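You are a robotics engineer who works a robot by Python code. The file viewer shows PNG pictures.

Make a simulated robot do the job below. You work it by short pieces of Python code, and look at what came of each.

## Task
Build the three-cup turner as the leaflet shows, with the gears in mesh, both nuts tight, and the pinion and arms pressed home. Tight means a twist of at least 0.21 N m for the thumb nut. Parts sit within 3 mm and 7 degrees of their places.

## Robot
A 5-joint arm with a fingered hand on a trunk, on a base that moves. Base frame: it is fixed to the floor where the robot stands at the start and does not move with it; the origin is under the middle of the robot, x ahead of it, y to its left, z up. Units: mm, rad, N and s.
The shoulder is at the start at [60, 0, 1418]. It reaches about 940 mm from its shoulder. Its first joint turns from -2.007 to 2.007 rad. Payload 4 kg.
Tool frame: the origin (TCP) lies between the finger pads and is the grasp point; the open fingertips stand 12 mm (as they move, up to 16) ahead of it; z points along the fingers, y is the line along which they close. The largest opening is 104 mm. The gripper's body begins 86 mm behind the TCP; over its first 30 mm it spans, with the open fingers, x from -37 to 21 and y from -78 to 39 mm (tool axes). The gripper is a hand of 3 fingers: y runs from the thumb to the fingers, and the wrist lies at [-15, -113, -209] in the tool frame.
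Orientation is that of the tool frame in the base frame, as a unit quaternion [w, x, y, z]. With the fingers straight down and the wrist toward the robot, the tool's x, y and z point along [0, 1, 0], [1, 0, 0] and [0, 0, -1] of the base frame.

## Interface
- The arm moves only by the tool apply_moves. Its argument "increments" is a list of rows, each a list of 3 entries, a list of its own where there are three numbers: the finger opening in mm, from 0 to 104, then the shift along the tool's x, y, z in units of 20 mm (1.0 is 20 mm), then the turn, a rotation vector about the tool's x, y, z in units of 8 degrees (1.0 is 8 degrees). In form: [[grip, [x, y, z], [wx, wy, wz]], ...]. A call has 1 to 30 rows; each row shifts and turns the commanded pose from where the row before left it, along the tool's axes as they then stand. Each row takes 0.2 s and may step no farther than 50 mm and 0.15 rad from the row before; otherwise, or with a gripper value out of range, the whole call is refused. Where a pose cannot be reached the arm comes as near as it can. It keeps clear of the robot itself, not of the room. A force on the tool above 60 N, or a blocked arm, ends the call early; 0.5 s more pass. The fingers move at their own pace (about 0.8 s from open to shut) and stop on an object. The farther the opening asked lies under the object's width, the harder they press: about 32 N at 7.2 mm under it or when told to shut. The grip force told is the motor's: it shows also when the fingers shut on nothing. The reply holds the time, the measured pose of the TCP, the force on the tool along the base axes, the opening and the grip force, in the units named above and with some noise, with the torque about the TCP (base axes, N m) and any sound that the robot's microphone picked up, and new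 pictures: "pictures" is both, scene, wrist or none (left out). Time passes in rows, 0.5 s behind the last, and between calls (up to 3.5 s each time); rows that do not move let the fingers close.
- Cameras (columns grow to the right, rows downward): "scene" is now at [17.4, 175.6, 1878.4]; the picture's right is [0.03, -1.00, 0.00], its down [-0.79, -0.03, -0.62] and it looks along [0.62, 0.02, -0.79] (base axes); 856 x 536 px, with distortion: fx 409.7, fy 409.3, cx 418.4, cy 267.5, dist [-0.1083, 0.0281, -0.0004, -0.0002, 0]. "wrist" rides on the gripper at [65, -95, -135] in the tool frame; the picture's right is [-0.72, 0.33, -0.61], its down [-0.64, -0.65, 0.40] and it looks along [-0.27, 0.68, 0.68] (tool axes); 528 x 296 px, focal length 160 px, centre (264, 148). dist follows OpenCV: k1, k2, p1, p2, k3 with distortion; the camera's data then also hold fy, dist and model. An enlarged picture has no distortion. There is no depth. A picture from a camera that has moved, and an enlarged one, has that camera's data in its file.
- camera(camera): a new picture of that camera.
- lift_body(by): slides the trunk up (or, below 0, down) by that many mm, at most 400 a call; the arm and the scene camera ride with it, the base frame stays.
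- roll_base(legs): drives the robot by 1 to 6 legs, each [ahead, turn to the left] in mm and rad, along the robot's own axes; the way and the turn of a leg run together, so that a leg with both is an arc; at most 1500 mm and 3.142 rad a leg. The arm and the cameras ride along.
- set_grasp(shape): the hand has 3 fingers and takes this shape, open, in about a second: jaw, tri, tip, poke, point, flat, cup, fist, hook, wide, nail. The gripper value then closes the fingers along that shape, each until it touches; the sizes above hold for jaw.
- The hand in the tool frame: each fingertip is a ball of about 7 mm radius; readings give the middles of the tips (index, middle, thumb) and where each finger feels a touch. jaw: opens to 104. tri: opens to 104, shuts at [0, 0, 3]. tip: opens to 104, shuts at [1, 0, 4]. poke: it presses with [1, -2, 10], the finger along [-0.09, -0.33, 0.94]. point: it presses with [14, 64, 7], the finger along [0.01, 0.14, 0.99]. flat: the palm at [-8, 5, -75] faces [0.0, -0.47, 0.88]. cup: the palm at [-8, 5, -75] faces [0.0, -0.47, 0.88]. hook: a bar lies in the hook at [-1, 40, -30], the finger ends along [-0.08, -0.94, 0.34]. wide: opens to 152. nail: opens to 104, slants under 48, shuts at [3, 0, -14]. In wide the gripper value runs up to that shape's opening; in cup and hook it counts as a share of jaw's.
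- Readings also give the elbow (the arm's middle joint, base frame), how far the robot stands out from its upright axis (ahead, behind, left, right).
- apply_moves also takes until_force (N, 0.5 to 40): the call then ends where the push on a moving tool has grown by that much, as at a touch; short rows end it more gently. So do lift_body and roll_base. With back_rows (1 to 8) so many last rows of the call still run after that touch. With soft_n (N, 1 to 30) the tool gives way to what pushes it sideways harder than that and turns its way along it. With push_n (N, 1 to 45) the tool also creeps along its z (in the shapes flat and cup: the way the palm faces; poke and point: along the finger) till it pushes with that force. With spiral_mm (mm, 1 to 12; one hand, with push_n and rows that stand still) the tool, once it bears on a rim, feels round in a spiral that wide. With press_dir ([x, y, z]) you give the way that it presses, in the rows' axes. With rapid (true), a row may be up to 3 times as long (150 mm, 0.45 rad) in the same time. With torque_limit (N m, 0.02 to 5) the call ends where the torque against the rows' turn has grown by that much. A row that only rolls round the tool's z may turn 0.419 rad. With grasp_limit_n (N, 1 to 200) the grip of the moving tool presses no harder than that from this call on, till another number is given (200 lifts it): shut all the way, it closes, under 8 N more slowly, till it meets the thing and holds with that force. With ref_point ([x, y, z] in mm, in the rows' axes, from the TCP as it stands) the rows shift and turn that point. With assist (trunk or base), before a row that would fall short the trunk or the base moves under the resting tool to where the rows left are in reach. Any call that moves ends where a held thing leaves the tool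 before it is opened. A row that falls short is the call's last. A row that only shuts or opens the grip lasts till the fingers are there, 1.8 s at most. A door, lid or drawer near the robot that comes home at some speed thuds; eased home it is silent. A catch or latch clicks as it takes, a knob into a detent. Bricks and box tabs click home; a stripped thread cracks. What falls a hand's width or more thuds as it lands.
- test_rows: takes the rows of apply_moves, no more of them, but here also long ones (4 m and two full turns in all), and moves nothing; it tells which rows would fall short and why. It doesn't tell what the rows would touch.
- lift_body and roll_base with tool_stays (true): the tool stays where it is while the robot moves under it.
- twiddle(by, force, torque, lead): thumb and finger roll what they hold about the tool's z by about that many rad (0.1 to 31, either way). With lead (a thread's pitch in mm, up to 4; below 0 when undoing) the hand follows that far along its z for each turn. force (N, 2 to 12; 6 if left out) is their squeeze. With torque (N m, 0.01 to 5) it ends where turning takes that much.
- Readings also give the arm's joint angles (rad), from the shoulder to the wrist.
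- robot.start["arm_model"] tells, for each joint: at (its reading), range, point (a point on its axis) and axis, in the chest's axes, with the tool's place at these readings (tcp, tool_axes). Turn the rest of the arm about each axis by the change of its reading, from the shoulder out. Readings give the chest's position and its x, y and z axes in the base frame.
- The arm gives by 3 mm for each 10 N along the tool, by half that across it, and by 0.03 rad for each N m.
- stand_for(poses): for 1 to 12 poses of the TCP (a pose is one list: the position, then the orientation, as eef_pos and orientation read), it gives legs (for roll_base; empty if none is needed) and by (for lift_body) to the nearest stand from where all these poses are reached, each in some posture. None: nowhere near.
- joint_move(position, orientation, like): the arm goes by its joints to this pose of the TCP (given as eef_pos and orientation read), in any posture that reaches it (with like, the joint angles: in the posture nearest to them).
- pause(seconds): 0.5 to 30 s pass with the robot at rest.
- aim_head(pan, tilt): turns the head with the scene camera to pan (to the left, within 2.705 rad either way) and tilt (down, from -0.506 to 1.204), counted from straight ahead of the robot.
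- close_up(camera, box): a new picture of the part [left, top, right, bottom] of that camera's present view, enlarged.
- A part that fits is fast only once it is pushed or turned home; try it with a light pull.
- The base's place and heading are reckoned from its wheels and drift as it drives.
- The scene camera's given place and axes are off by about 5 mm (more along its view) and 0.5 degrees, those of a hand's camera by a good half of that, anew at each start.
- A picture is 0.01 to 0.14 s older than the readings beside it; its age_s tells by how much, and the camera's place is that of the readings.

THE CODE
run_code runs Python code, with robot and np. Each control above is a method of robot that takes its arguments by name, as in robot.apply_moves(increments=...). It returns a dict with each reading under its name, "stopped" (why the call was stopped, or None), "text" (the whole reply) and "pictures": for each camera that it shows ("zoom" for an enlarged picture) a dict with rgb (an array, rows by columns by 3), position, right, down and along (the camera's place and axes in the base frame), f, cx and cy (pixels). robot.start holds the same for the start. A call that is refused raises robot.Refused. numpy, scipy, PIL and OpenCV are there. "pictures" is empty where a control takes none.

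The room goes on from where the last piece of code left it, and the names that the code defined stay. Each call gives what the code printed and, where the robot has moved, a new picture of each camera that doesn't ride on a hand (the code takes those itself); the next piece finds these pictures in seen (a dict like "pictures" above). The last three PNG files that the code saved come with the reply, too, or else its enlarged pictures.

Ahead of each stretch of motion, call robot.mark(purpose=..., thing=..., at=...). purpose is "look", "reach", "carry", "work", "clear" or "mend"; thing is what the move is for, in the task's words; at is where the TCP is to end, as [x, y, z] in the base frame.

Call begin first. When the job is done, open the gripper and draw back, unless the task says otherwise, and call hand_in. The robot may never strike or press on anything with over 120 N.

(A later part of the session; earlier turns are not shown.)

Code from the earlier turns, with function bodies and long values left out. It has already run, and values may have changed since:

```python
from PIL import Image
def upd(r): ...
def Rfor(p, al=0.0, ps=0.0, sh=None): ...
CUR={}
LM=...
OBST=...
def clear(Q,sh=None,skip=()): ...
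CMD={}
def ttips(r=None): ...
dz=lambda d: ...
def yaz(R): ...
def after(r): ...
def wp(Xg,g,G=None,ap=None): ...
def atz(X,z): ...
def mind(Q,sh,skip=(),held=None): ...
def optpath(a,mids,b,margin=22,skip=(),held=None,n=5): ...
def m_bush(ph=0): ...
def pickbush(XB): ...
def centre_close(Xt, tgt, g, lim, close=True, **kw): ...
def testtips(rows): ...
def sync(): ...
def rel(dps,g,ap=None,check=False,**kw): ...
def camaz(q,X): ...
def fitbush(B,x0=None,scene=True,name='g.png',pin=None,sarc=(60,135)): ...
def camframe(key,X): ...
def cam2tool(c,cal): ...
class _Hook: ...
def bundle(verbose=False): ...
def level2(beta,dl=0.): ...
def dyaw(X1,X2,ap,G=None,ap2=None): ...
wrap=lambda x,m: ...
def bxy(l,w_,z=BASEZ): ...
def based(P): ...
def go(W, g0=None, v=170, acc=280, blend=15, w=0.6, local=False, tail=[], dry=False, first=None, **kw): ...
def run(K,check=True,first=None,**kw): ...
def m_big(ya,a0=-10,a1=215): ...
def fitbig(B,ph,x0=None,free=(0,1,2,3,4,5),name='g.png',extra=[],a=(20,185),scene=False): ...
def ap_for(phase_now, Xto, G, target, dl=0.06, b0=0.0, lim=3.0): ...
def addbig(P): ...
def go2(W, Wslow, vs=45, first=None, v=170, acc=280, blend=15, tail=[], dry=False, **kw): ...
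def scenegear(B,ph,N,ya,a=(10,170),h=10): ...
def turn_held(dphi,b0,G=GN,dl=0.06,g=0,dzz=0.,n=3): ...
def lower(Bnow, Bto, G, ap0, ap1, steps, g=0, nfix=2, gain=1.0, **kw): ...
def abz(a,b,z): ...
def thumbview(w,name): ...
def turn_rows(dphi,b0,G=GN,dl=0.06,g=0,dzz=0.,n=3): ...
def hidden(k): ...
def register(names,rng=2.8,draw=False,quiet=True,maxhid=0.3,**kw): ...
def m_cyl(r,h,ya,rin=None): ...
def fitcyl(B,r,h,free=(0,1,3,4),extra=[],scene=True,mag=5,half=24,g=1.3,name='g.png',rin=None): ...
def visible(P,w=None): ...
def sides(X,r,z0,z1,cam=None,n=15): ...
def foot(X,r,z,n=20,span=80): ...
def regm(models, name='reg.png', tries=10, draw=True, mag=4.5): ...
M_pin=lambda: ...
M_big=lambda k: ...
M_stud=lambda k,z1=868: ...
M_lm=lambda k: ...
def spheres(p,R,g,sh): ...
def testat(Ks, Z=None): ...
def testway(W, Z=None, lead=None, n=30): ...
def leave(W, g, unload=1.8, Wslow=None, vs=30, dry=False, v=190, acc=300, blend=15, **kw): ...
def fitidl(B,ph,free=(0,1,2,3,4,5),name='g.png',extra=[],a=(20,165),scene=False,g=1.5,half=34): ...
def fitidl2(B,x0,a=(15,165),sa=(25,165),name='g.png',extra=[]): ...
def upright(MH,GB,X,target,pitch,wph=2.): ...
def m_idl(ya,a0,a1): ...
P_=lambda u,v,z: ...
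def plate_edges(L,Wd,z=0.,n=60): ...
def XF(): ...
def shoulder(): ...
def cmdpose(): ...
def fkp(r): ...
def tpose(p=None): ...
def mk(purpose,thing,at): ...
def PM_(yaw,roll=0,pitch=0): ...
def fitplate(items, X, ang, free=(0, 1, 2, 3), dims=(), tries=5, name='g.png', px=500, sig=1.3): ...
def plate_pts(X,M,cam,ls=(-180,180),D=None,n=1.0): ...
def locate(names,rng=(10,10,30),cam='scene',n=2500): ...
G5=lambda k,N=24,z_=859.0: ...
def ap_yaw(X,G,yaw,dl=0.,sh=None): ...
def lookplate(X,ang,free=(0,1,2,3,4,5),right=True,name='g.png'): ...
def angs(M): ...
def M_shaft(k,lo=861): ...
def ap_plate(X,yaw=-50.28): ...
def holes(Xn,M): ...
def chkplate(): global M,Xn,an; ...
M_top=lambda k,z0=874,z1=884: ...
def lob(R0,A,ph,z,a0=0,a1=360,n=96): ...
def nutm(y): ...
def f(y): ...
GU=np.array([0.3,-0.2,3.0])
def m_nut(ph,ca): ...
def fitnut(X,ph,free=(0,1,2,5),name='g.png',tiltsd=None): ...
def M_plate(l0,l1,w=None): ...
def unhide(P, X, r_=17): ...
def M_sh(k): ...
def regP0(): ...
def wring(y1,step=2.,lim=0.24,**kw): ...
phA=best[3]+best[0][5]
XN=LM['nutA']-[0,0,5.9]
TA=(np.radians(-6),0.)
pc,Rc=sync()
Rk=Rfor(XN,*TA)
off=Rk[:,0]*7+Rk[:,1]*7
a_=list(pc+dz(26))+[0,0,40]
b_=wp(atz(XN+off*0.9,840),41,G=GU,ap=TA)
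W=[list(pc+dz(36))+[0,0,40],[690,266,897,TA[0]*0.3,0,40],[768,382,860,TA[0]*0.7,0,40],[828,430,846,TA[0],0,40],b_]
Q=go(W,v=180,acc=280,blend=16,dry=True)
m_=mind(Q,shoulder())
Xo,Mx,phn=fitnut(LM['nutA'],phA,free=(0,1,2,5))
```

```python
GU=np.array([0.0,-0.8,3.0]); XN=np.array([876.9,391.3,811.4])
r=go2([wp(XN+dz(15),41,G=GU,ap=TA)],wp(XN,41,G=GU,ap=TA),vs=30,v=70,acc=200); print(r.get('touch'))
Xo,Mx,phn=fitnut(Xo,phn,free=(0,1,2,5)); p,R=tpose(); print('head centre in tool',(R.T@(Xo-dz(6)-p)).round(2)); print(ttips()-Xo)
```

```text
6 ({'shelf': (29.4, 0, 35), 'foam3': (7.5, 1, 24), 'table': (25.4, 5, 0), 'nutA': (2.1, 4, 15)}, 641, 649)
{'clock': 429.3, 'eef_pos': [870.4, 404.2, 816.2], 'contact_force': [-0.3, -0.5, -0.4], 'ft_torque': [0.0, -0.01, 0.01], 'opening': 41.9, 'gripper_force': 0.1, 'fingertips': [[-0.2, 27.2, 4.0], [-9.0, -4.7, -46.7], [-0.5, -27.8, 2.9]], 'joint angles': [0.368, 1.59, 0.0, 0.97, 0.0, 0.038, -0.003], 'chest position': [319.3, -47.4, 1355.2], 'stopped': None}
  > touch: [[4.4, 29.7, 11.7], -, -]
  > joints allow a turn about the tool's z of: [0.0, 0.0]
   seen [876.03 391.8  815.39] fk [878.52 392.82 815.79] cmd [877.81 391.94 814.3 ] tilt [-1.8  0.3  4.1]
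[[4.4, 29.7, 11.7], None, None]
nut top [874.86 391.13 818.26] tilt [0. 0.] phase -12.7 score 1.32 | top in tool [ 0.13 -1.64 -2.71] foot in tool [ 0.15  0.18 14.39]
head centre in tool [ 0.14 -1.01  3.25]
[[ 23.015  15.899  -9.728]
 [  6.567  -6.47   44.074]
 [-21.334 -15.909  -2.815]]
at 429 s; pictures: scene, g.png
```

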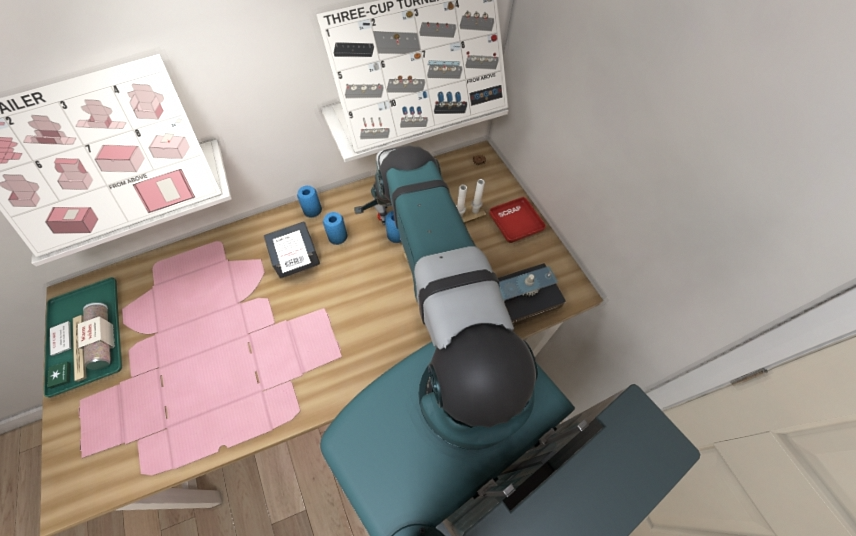

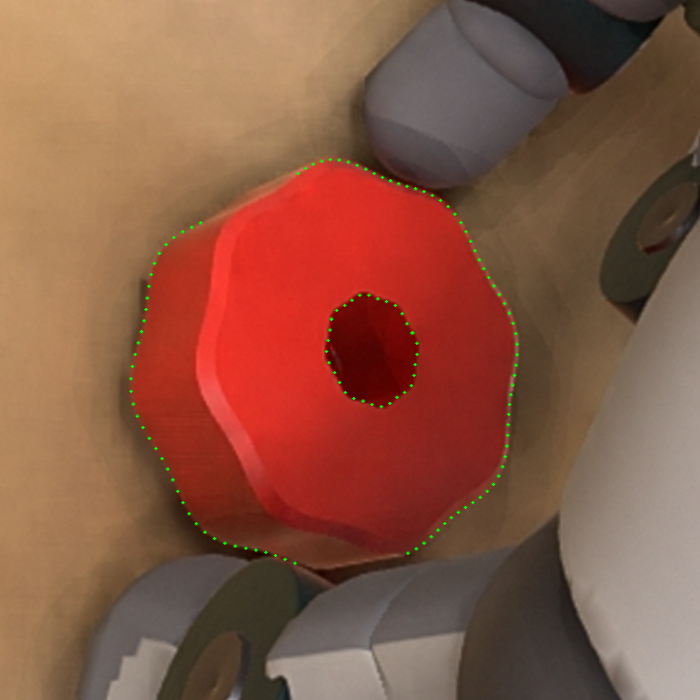

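```python
r=rel([[0,0,0]],0,grasp_limit_n=8); print(r.get('touch'))
Xo,Mx,phn=fitnut(Xo,phn,free=(0,1,2,3,4,5),tiltsd=4); p,R=tpose(); GF=R.T@(Xo-17.2*Mx[:,2]-p); print(R.T@Mx[:,2])
```

```text
{'clock': 430.8, 'eef_pos': [870.3, 404.3, 815.8], 'contact_force': [-0.6, -0.9, -0.2], 'ft_torque': [0.05, -0.01, -0.03], 'opening': 27.1, 'gripper_force': 7.5, 'fingertips': [[0.8, 19.0, 4.0], [-9.1, -3.9, -51.5], [0.4, -21.0, 3.0]], 'joint angles': [0.368, 1.59, 0.0, 0.972, 0.0, 0.038, -0.003], 'chest position': [319.4, -47.3, 1355.2], 'stopped': None}
  > mean force: [0.02, -0.04, 0.3]
  > touch: [[-1.1, 13.7, 3.7], -, [1.4, -14.3, 2.2]]
  > joints allow a turn about the tool's z of: [0.0, 0.0]
[[-1.1, 13.7, 3.7], None, [1.4, -14.3, 2.2]]
nut top [875.13 390.82 817.8 ] tilt [-0.5  0.7] phase -14.9 score 1.19 | top in tool [-0.43 -1.52 -2.48] foot in tool [-0.39  0.05 14.65]
[-0.002 -0.091 -0.996]
at 431 s; pictures: scene, g.png
```

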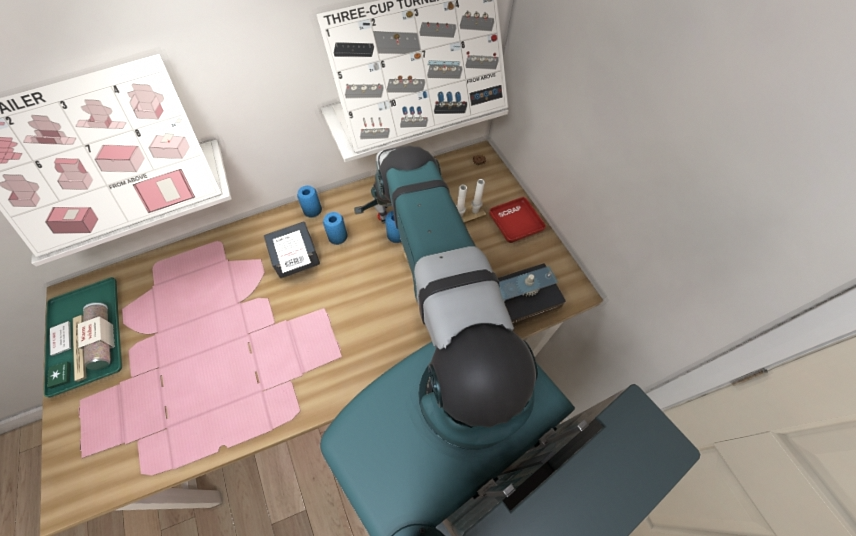

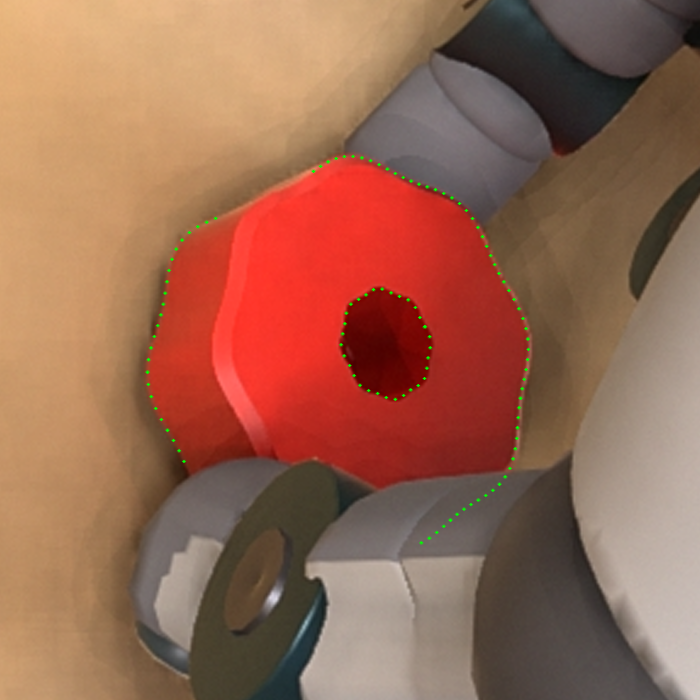

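```python
OBST.pop('nutA',None); pc,Rc=sync(); HN=[[0,-1,5,17]]
TB=(np.radians(-4.5),0.)
a_=list(pc+dz(22)+off*0.6)+list(TA)+[0]; b_=wp(atz(LM['P6'],909),0,G=GF,ap=TB)
W=[a_]+optpath(a_,[[838,412,868,TA[0],0,0],[800,360,918,TA[0],0,0],[790,200,932,TB[0],0,0],[803,-40,934,TB[0],0,0]],b_,margin=20,skip=('table','P6'),held=HN)
print(np.round(W,1))
Q=go2(W,wp(atz(LM['P6'],892.5),0,G=GF,ap=TB),vs=30,v=190,acc=280,blend=18,dry=True); m_=mind(Q,shoulder(),held=HN); print(np.c_[Q[:,:3],m_[:,[list(OBST).index(k) for k in('foam3','foam2','shelf','arm1','gP5','P6')]]].round(0))
```

```text
min clearance 17.8
[[ 879.2  397.3  836.5   -0.1    0.     0. ]
 [ 814.6  415.8  893.5   -0.1    0.     0. ]
 [ 790.4  345.   938.5   -0.1    0.     0. ]
 [ 793.1  213.9  950.4   -0.1    0.     0. ]
 [ 802.6   55.7  941.8   -0.1    0.     0. ]
 [ 812.4 -113.4  923.6   -0.1    0.     0. ]]
24 ({'shelf': (23.3, 3, 31), 'leaflet': (41.8, 3, 31), 'foam3': (13.5, 0, 24), 'table': (32.2, 0, 0), 'P6': (12.0, 23, 0), 'gP5': (22.1, 17, 15), 'plate': (22.3, 23, 0)}, 408, 647)
every row is in reach
[[ 878.  393.  820.   13.   80.   42.  120.  367.  420.]
 [ 877.  397.  835.   16.   91.   33.  129.  378.  430.]
 [ 859.  403.  854.   21.   81.   26.  145.  391.  444.]
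 [ 833.  411.  878.   34.   57.   23.  169.  407.  460.]
 [ 810.  403.  902.   33.   51.   26.  178.  413.  465.]
 [ 800.  373.  921.   20.   78.   37.  166.  393.  452.]
 [ 791.  341.  938.   28.  111.   48.  149.  367.  433.]
 [ 791.  304.  942.   33.  147.   71.  122.  332.  397.]
 [ 792.  267.  946.   49.  183.   92.  100.  297.  361.]
 [ 793.  230.  949.   76.  220.  115.   88.  262.  326.]
 [ 794.  193.  949.  106.  256.  139.   78.  227.  290.]
 [ 797.  156.  947.  138.  292.  164.   82.  192.  254.]
 [ 799.  118.  945.  171.  328.  189.  100.  159.  217.]
 [ 801.   81.  943.  206.  365.  214.  127.  126.  181.]
 [ 803.   44.  941.  241.  390.  240.  159.   96.  145.]
 [ 805.    7.  937.  277.  414.  266.  193.   64.  109.]
 [ 808.  -30.  933.  312.  439.  293.  230.   35.   73.]
 [ 810.  -65.  929.  332.  465.  318.  266.   19.   41.]
 [ 811.  -92.  926.  348.  484.  338.  283.   24.   22.]
 [ 812. -113.  924.  362.  501.  348.  293.   37.   16.]
 [ 812. -113.  918.  359.  499.  348.  291.   34.   10.]
 [ 812. -113.  913.  356.  497.  348.  289.   32.    5.]
 [ 812. -113.  909.  355.  496.  349.  287.   31.    1.]
 [ 812. -113.  907.  354.  495.  349.  287.   31.   -1.]]
at 431 s; pictures: scene
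```

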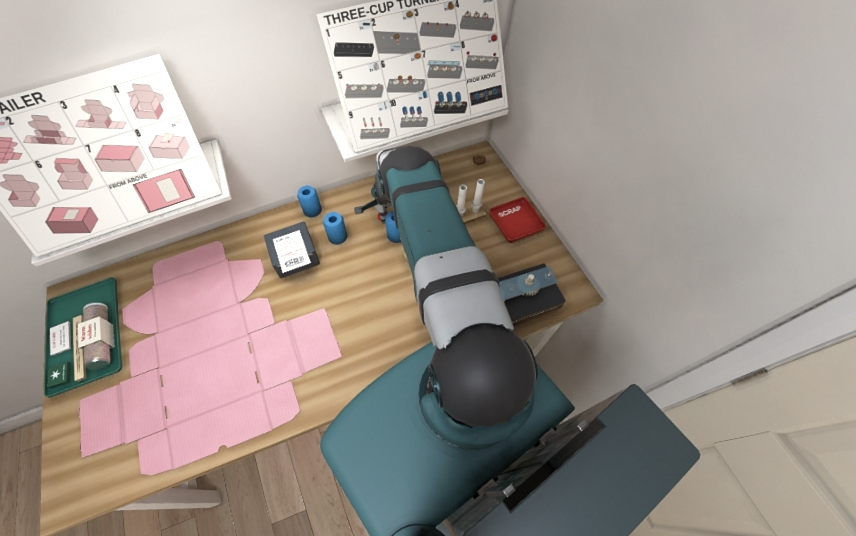

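```python
mk('carry','thumb nut',atz(LM['P6'],890))
r=go2(W,wp(atz(LM['P6'],892.8),0,G=GF,ap=TB),vs=30,v=190,acc=280,blend=18); TL=TB; print(r.get('touch'))
Image.fromarray(CUR['wrist']['rgb']).resize((1056,592)).save('w.png')
def regP6():
    p,R=tpose(); Xh=p+R@[0,-1.6,2]; regm([unhide(M_plate(130,180),Xh),M_plate(60,130),M_sh('P5'),M_big('P5'),unhide(M_top('P6',873,880),Xh,16),M_sh('P3')])
regP6(); p,R=tpose(); Xo,Mx,phn=fitnut(p+R@GF+dz(17.2),phn-50,free=(0,1,2,3,4,5),tiltsd=4)
print('foot - stud',(Xo-17.2*Mx[:,2]-atz(LM['P6'],886.4)).round(2))
```

```text
24 ({'shelf': (23.3, 3, 31), 'leaflet': (41.8, 3, 31), 'foam3': (13.5, 0, 24), 'table': (32.2, 0, 0), 'P6': (12.3, 23, 0), 'gP5': (22.1, 17, 15), 'plate': (22.6, 23, 0)}, 408, 647)
{'clock': 436.0, 'eef_pos': [815.5, -102.8, 907.7], 'contact_force': [1.1, -0.2, -1.0], 'ft_torque': [0.03, 0.01, 0.03], 'opening': 25.5, 'gripper_force': 8.1, 'fingertips': [[0.4, 19.2, 3.9], [-8.7, -1.5, -59.3], [-0.8, -19.4, 2.3]], 'joint angles': [1.26, 1.096, 0.0, 1.977, 0.0, -0.496, 0.002], 'chest position': [319.4, -47.6, 1355.2], 'stopped': None}
  > touch: [[-0.7, 15.1, 3.8], -, [-0.3, -14.0, 2.4]]
  > joints allow a turn about the tool's z of: [0.0, 0.0]
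   seen [ 810.33 -114.85  907.22] fk [ 813.24 -113.8   908.07] cmd [ 812.41 -113.39  907.41] tilt [1.2 3.9 0.7]
[[-0.7, 15.1, 3.8], None, [-0.3, -14.0, 2.4]]
  jig [ 0.17  2.93  1.56 -0.33 -2.06 -2.11] [0.68 1.03 1.03 0.81 0.94 1.17]
nut top [ 810.48 -113.05  910.61] tilt [0.5 1.2] phase -65.7 score 1.19 | top in tool [-1.14  0.15 -1.91] foot in tool [-1.09  1.14 15.26]
foot - stud [-1.13  0.58  7.02]
at 436 s; pictures: scene, w.png, reg.png, g.png
```

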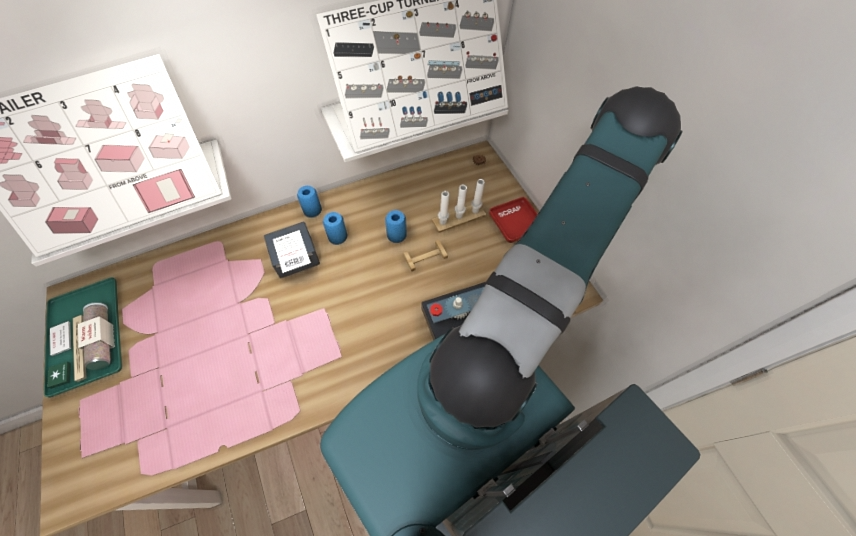

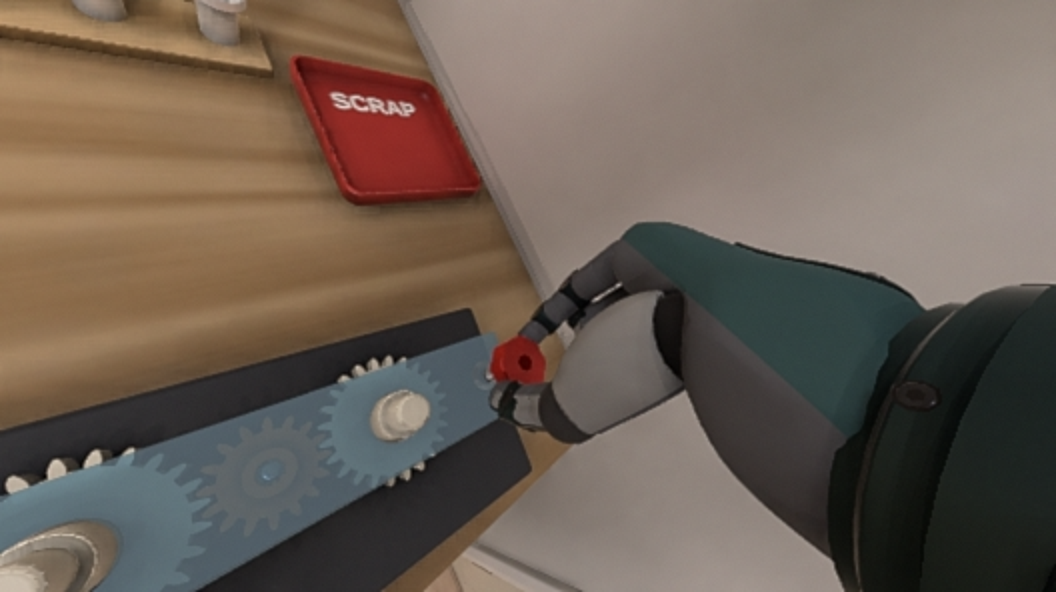

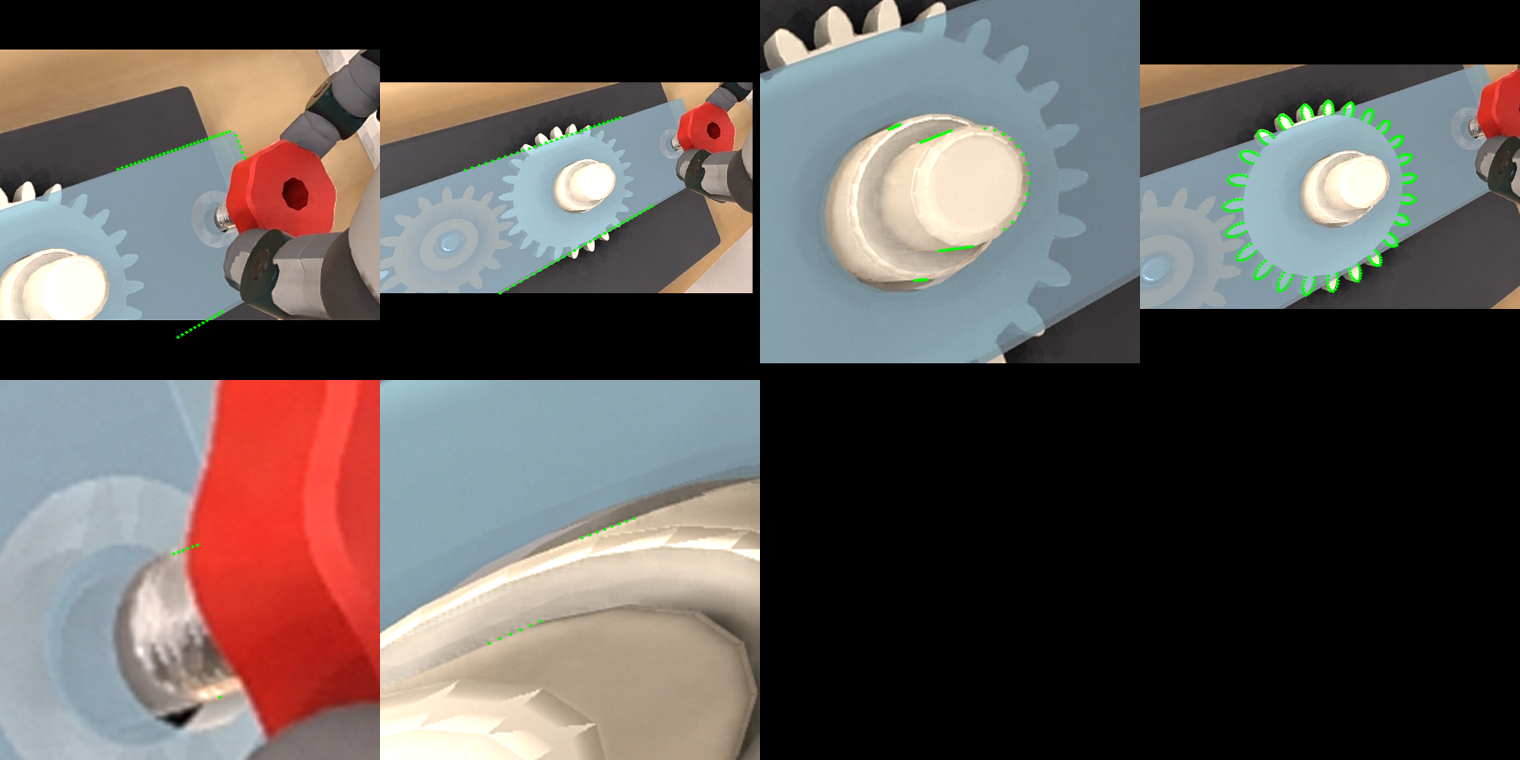

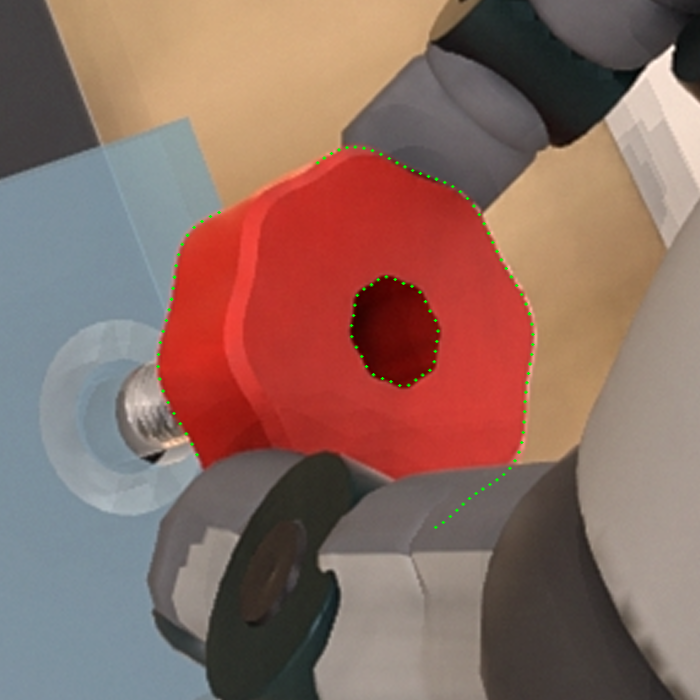

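```python
p,R=tpose(); GF=R.T@(Xo-17.2*Mx[:,2]-p); B=p+R@GF; TB2=(np.radians(-3.2),0.)
r=lower(B,LM['P6'],GF,TB,TB2,[1.5,1.5,1.5,1.5,1.2,1.2,1.5,1.5,1.5,1.5,1.5,1.2,1,1,1,1],g=0,nfix=2,gain=0.0,until_force=3); TL=TB2; print(r.get('touch'))
def regP6():
    p,R=tpose(); Xh=p+R@[0,-1.6,2]; regm([unhide(M_plate(130,180),Xh),M_plate(60,130),M_sh('P5'),M_big('P5')])
regP6(); p,R=tpose(); Xo,Mx,phn=fitnut(p+R@GF+dz(17.2),phn,free=(0,1,2,3,4,5),tiltsd=4)
print('foot - stud',(Xo-17.2*Mx[:,2]-atz(LM['P6'],886.4)).round(2))
```

```text
{'clock': 439.2, 'eef_pos': [815.7, -102.6, 891.3], 'contact_force': [0.1, -0.5, 1.6], 'ft_torque': [0.03, 0.0, 0.03], 'opening': 25.5, 'gripper_force': 7.9, 'fingertips': [[0.5, 19.1, 3.4], [-8.7, -1.5, -59.3], [1.1, -20.2, 3.1]], 'joint angles': [1.26, 1.148, 0.0, 1.955, 0.0, -0.552, -0.002], 'chest position': [319.3, -47.4, 1355.2], 'stopped': "stopped in row 13: the force on the tool changed by as much as was asked; the commanded pose now lies on the row's line, as far along as the tool got"}
  > touch: [[-1.2, 15.5, 4.0], -, [2.0, -13.6, 1.4]]
  > joints allow a turn about the tool's z of: [0.0, 0.0]
  > stopped in row 13: the force on the tool changed by as much as was asked; the commanded pose now lies on the row's line, as far along as the tool got
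   seen [ 811.99 -114.4   890.46] fk [ 814.03 -114.03  892.22] cmd [ 811.62 -113.46  885.96] tilt [0.4 1.6 2.2]
[[-1.2, 15.5, 4.0], None, [2.0, -13.6, 1.4]]
  jig [-0.6   2.1   1.35  0.86 -1.42  3.24] [0.86 1.03 1.07 0.81]
nut top [ 811.24 -112.87  893.82] tilt [ 0.4 -0.6] phase -68.1 score 1.19 | top in tool [-0.53 -0.19 -2.06] foot in tool [-0.4   0.92 15.11]
foot - stud [ 0.17  0.71 -9.78]
at 439 s; pictures: scene, reg.png, g.png
```

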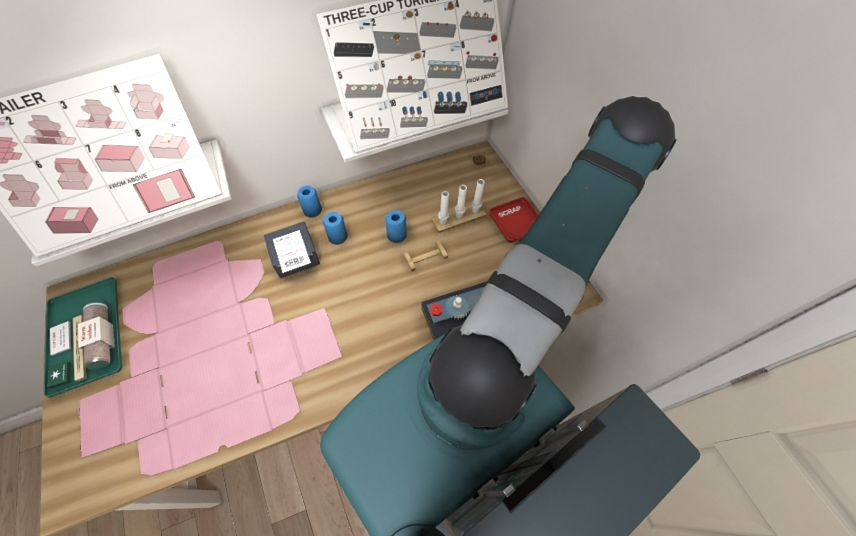

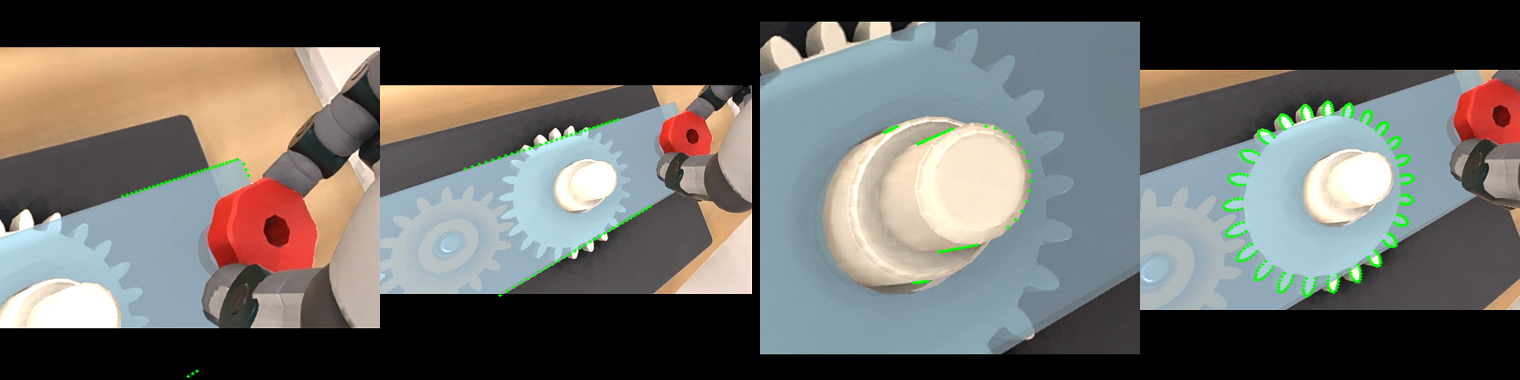

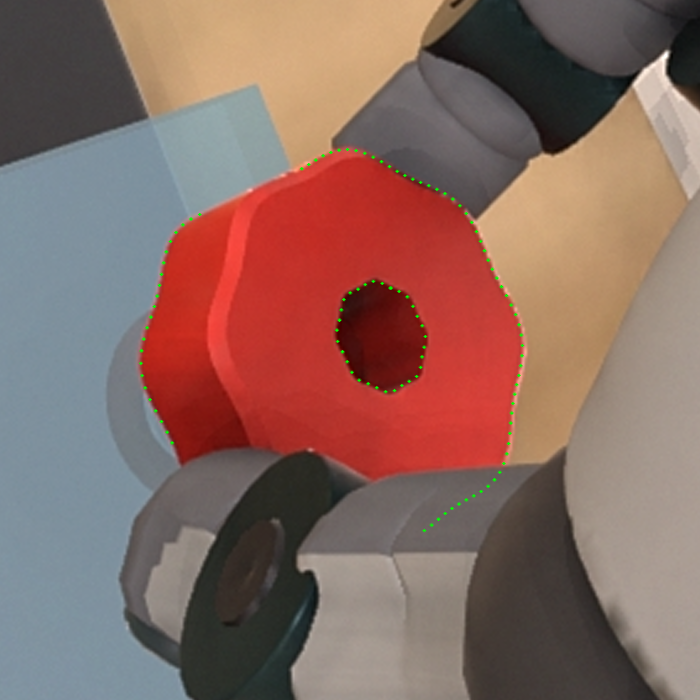

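```python
mk('work','thumb nut',atz(LM['P6'],886))
r=upd(robot.twiddle(by=26,force=9,torque=0.1,lead=1.25)); after(r); print(r['text'])
regP6(); p,R=tpose(); print(p); Xo,Mx,phn=fitnut(atz(LM['P6'],889.3),phn,free=(0,1,2,5))
```

```text
clock: 490.7
eef_pos: [814.6, -103.8, 887.3]
orientation: [-0.022, 0.791, 0.611, -0.018]
contact_force: [0.3, 0.8, -0.1]
ft_torque: [0.02, 0.02, 0.01]
opening: 32.7
gripper_force: 0.0
shape: tip
fingertips: [[-1.1, 23.8, 5.3], [-9.8, -2.8, -51.7], [0.8, -25.6, 3.5]]
joint angles: [1.26, 1.159, 0.0, 1.951, 0.0, -0.557, -0.002]
elbow: [665.7, -77.0, 1456.1]
trunk travel left (down, up): [-868.0, 122.0]
robot x, y, heading: [320.1, -46.2, 1.005]
stands out: [286.0, 286.0, 326.0, 500.0]
chest position: [319.4, -47.6, 1355.2]
chest axes: [[0.5371, 0.8435, 0.0001], [-0.8435, 0.5371, 0.0001], [0.0, -0.0001, 1.0]]
head pan, tilt: [-0.62, 1.051]
fingers rolled: 20.193
strokes: 26
stopped: the twist at the wrist rose to the torque asked for
  jig [-0.19  2.37  0.01  1.05 -1.95  5.26] [0.87 1.   1.03 0.79]
[ 810.226 -111.931  888.297]
nut top [ 811.05 -112.6   889.47] tilt [0. 0.] phase -72.7 score 1.2 | top in tool [-0.42  0.91 -1.22] foot in tool [-0.44  1.85 15.95]
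at 491 s; pictures: scene, reg.png, g.png
```

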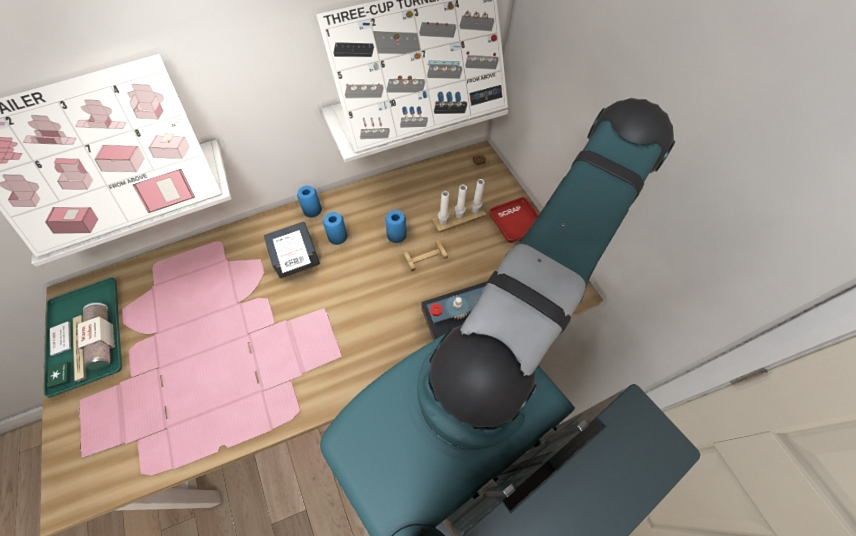

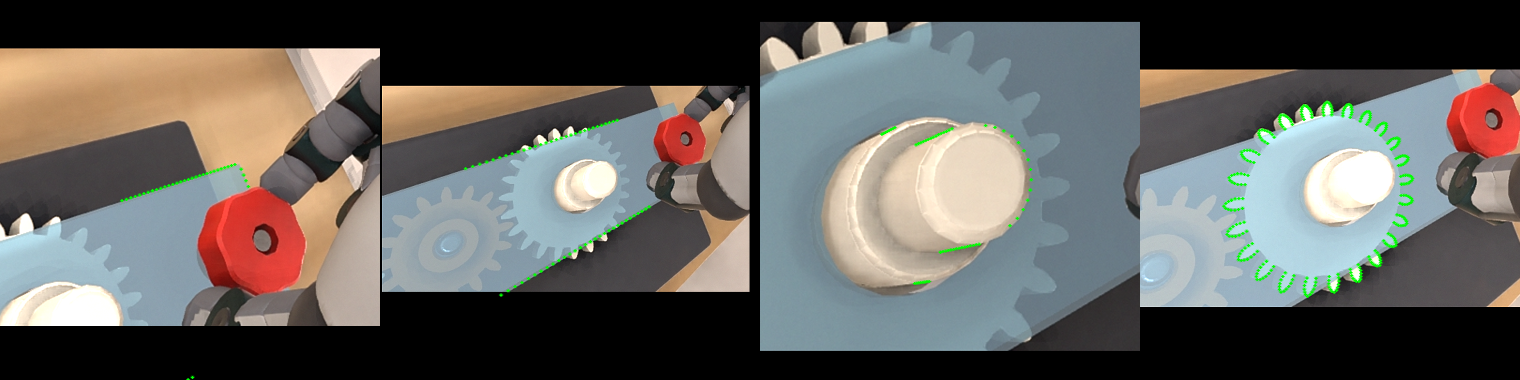

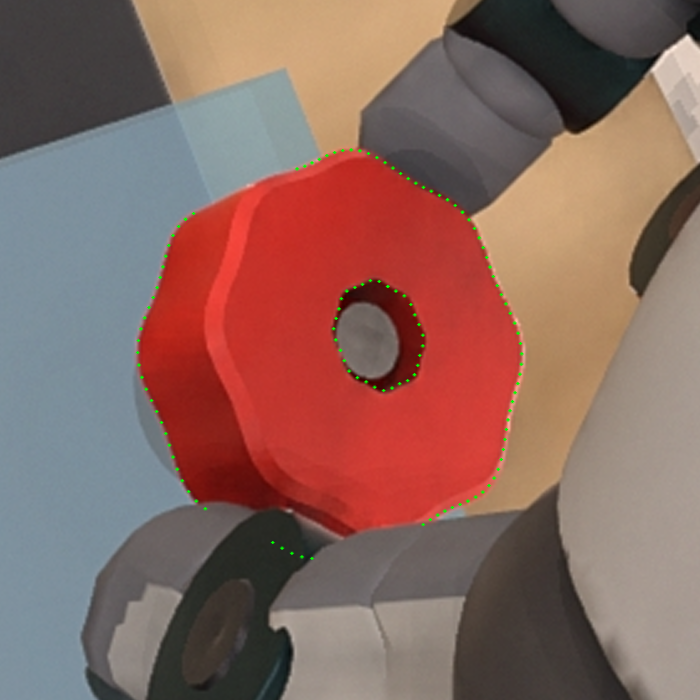

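```python
CMD['g']=33; GW=np.array([-0.2,-1.0,3.0]); pc,Rc=sync(); p,R=tpose(); print(pc,p,yaz(Rc))
XW=np.array([811.15,-112.9,883.6])+(pc-p)*[0.5,0.5,0]; y0=yaz(Rc)
K=[wp(XW,38,G=GW,ap=ap_yaw(XW,GW,y0+22*t,dl=-0.055*(1-t))) for t in (0.1,0.36,0.66,0.9,1)]
print(clear(np.array(K))); r=run(K); TL=tuple(K[-1][3:5]); print(r.get('touch'))
regP6(); p,R=tpose(); print(p); Xo,Mx,phn=fitnut(Xo,phn,free=(0,1,2,5)); print('head centre in tool',(R.T@(Xo-dz(5.7)-p)).round(2), 'pinch yaw',yaz(R))
```

```text
[ 812.802 -113.153  888.387] [ 810.226 -111.931  888.297] -15.94751082706839
({'P6': (12.3, 0, 15), 'base': (27.5, 0, 0), 'gP5': (18.1, 0, 15), 'plate': (2.8, 4, 15)}, 442, 452)
{'clock': 492.2, 'eef_pos': [816.5, -102.4, 886.7], 'contact_force': [-0.4, 0.1, 0.0], 'ft_torque': [0.01, 0.01, 0.0], 'opening': 36.4, 'gripper_force': 0.1, 'fingertips': [[-0.3, 26.9, 3.8], [-9.2, -4.4, -46.8], [0.0, -27.2, 3.0]], 'joint angles': [1.222, 1.189, 0.0, 1.984, 0.0, -0.728, -0.44], 'chest position': [319.4, -47.4, 1355.2], 'stopped': None}
  > joints allow a turn about the tool's z of: [0.0, 0.0]
   seen [ 811.31 -113.27  885.88] fk [ 813.42 -112.06  886.09] cmd [ 813.33 -112.4   886.43] tilt [-0.9 -1.3  1.4]
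None
  jig [ 0.56  2.34  0.77  2.11 -1.8   1.49] [0.58 0.99 1.08 0.6 ]
[ 811.931 -110.945  886.557]
nut top [ 810.39 -112.32  890.09] tilt [0. 0.] phase -71.4 score 1.13 | top in tool [-2.11 -1.67 -3.09] foot in tool [ 2.55 -1.73 13.47]
head centre in tool [-0.57 -1.69  2.4 ] pinch yaw 6.220362619437051
at 492 s; pictures: scene, reg.png, g.png
```

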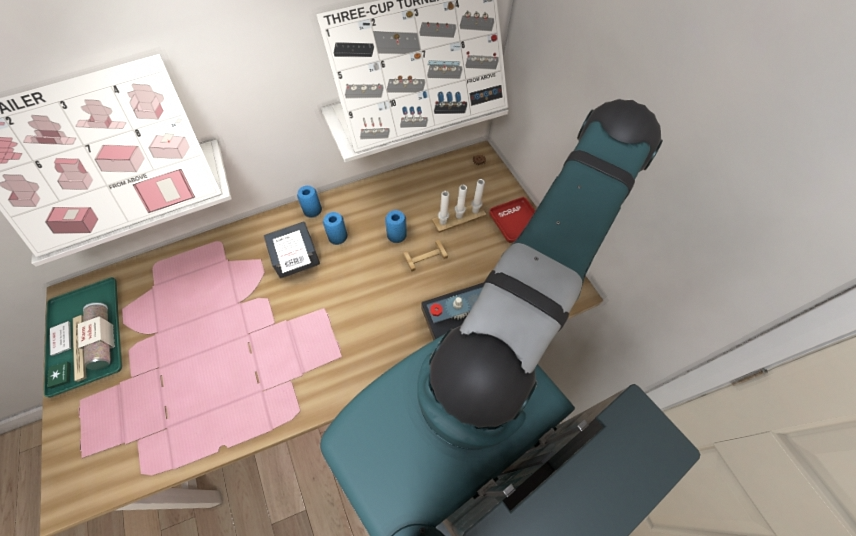

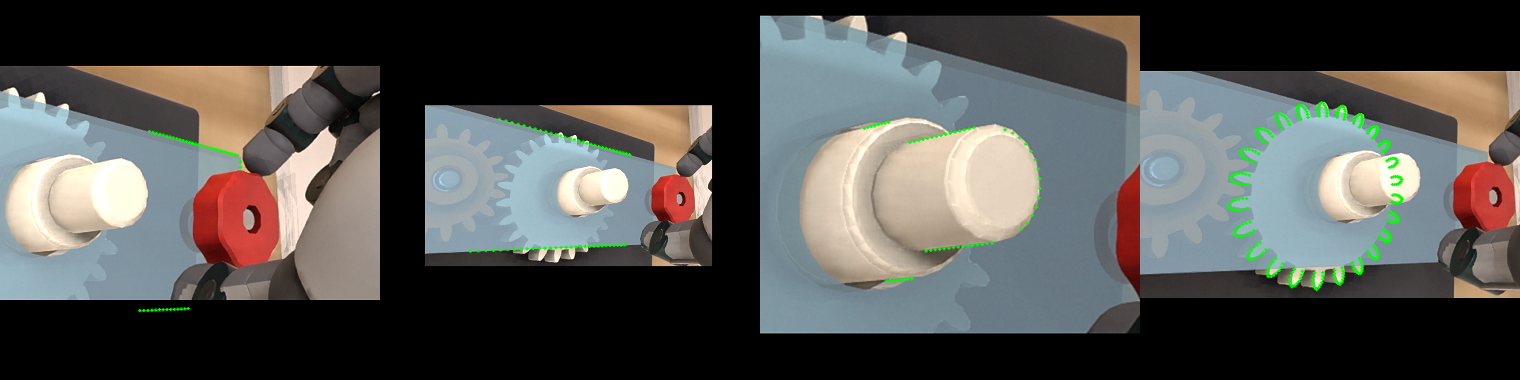

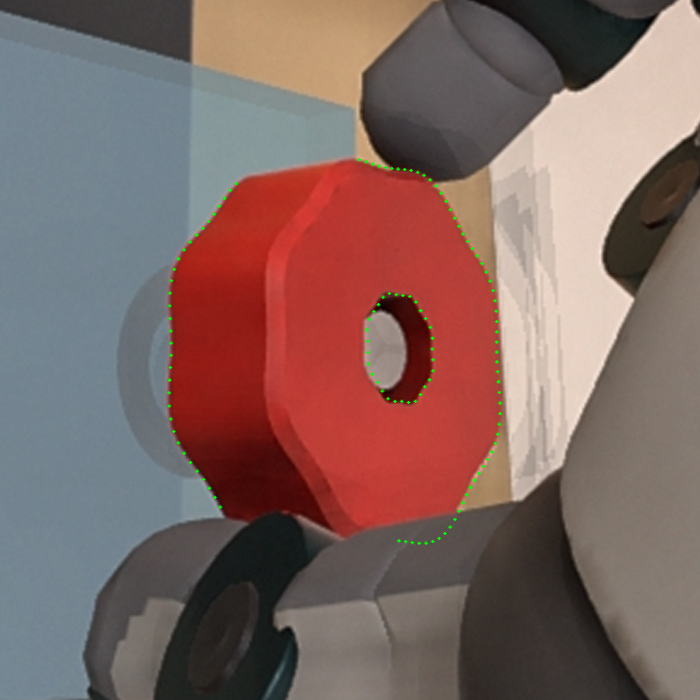

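```python
r=rel([[0,0,0],[0,0,0],[0,0,0]],0,grasp_limit_n=24); print(r.get('touch'))
r=wring(-8,step=1.8,lim=0.25)
regP6(); Xo,Mx,phn=fitnut(Xo,phn-6,free=(0,1,2,5))
```

```text
{'clock': 494.4, 'eef_pos': [815.5, -102.5, 885.4], 'contact_force': [-1.4, -1.4, -0.7], 'ft_torque': [-0.04, 0.0, -0.07], 'opening': 22.4, 'gripper_force': 24.6, 'fingertips': [[1.3, 18.3, 5.0], [-8.9, -2.4, -59.3], [1.2, -17.9, 3.3]], 'joint angles': [1.223, 1.189, 0.0, 1.984, 0.0, -0.728, -0.436], 'chest position': [319.3, -47.5, 1355.2], 'stopped': None}
  > mean force: [-0.32, -0.09, -0.08]
  > touch: [[2.1, 15.1, 3.5], -, [-0.2, -13.7, 3.0]]
  > joints allow a turn about the tool's z of: [0.0, 0.0]
[[2.1, 15.1, 3.5], None, [-0.2, -13.7, 3.0]]
{'clock': 497.0, 'eef_pos': [815.4, -102.2, 885.5], 'contact_force': [2.7, 0.5, 0.0], 'ft_torque': [-0.03, -0.1, 0.12], 'opening': 21.7, 'gripper_force': 24.3, 'fingertips': [[2.3, 18.6, 4.6], [-9.7, -1.8, -59.1], [-2.1, -18.5, 2.9]], 'joint angles': [1.246, 1.176, 0.0, 1.97, 0.0, -0.658, -0.161], 'chest position': [318.9, -48.0, 1354.1], 'stopped': None}
  > touch: [[1.8, 14.9, 3.9], -, [-0.9, -13.6, 3.3]]
  > joints allow a turn about the tool's z of: [0.0, 0.0]
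   seen [ 812.02 -113.36  885.97] fk [ 812.9  -113.55  885.48] cmd [ 812.08 -113.27  886.36] tilt [-1.6  1.2  2.9]
yaw 6.1 -> -7.8 cmd -8.0 torque [-0.03, -0.1, 0.12] force [2.7, 0.5, 0.0] [[1.8, 14.9, 3.9], None, [-0.9, -13.6, 3.3]]
  jig [-1.06  2.38  0.84  1.61 -1.85  4.23] [0.74 0.91 1.07 0.79]
nut top [ 810.62 -112.36  889.92] tilt [0. 0.] phase -71.6 score 1.08 | top in tool [-1.64 -0.27 -3.05] foot in tool [ 0.01 -0.28 14.07]
at 497 s; pictures: scene, reg.png, g.png
```

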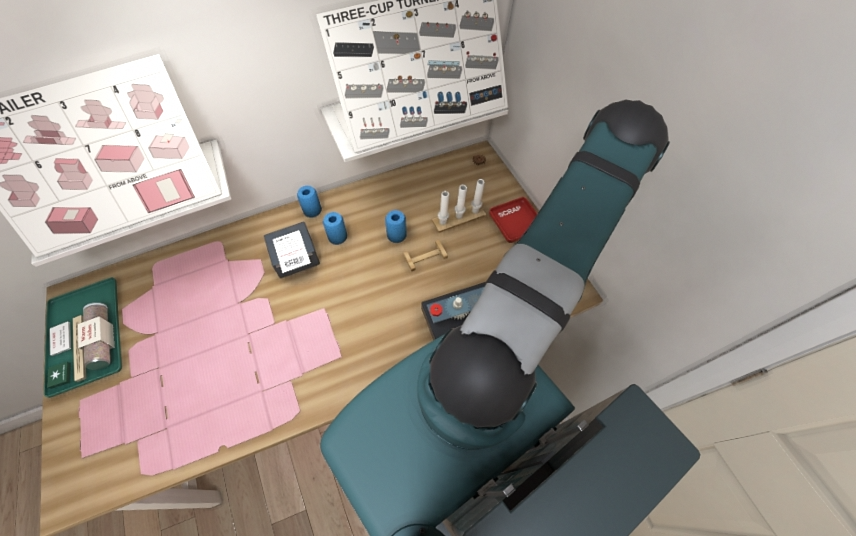

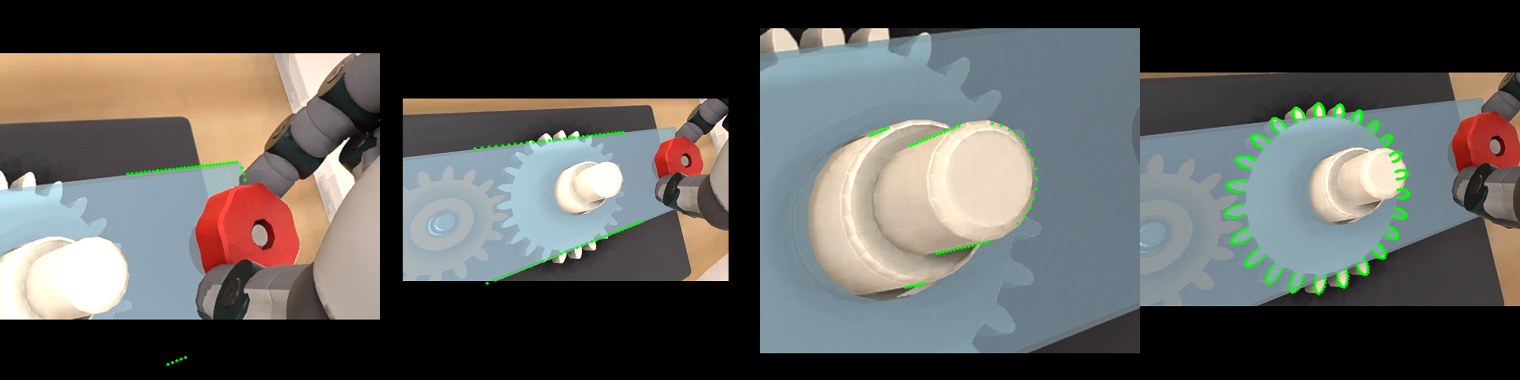

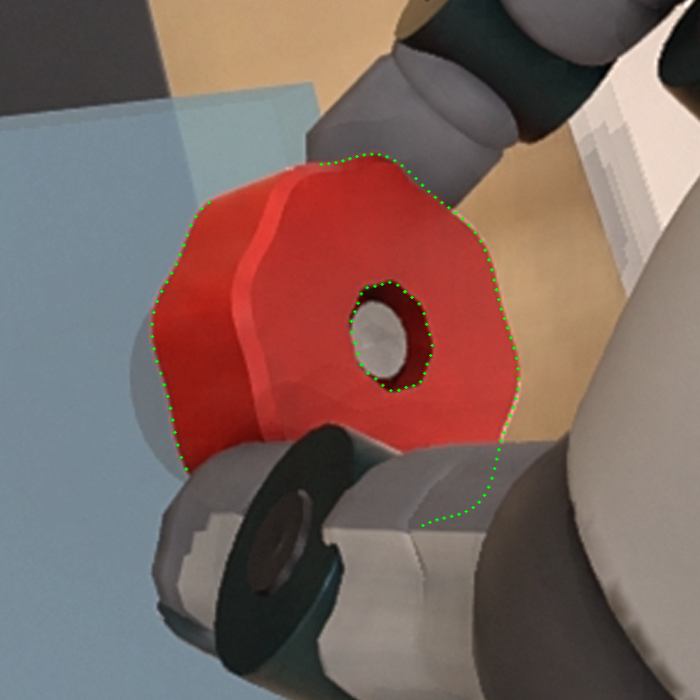

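```python
r=wring(-24,step=1.8,lim=0.16)
regP6(); Xo,Mx,phn=fitnut(Xo,phn-4,free=(0,1,2,5))
```

```text
{'clock': 499.4, 'eef_pos': [815.1, -102.6, 885.7], 'contact_force': [2.8, -1.7, -1.0], 'ft_torque': [-0.05, -0.04, 0.25], 'opening': 21.7, 'gripper_force': 23.6, 'fingertips': [[3.1, 17.3, 4.1], [-9.7, -1.8, -59.1], [0.0, -18.5, 3.3]], 'joint angles': [1.269, 1.185, 0.0, 1.979, 0.0, -0.679, 0.155], 'chest position': [318.8, -48.2, 1354.1], 'stopped': None}
  > touch: [[2.1, 15.2, 4.4], -, [0.2, -13.7, 2.6]]
  > joints allow a turn about the tool's z of: [0.0, 0.0]
   seen [ 811.78 -114.15  886.3 ] fk [ 812.03 -113.27  885.2 ] cmd [ 812.05 -113.87  886.03] tilt [-3.2 -2.4  6.6]
yaw -8.0 -> -23.6 cmd -24.0 torque [-0.05, -0.04, 0.25] force [2.8, -1.7, -1.0] [[2.1, 15.2, 4.4], None, [0.2, -13.7, 2.6]]
  jig [-0.89  2.92  0.66  0.71 -1.72  4.91] [0.98 1.05 0.99 0.81]
nut top [ 811.01 -112.42  889.5 ] tilt [0. 0.] phase -83.6 score 1.09 | top in tool [-0.69  0.48 -2.68] foot in tool [-2.37  0.4  14.44]
at 499 s; pictures: scene, reg.png, g.png
```

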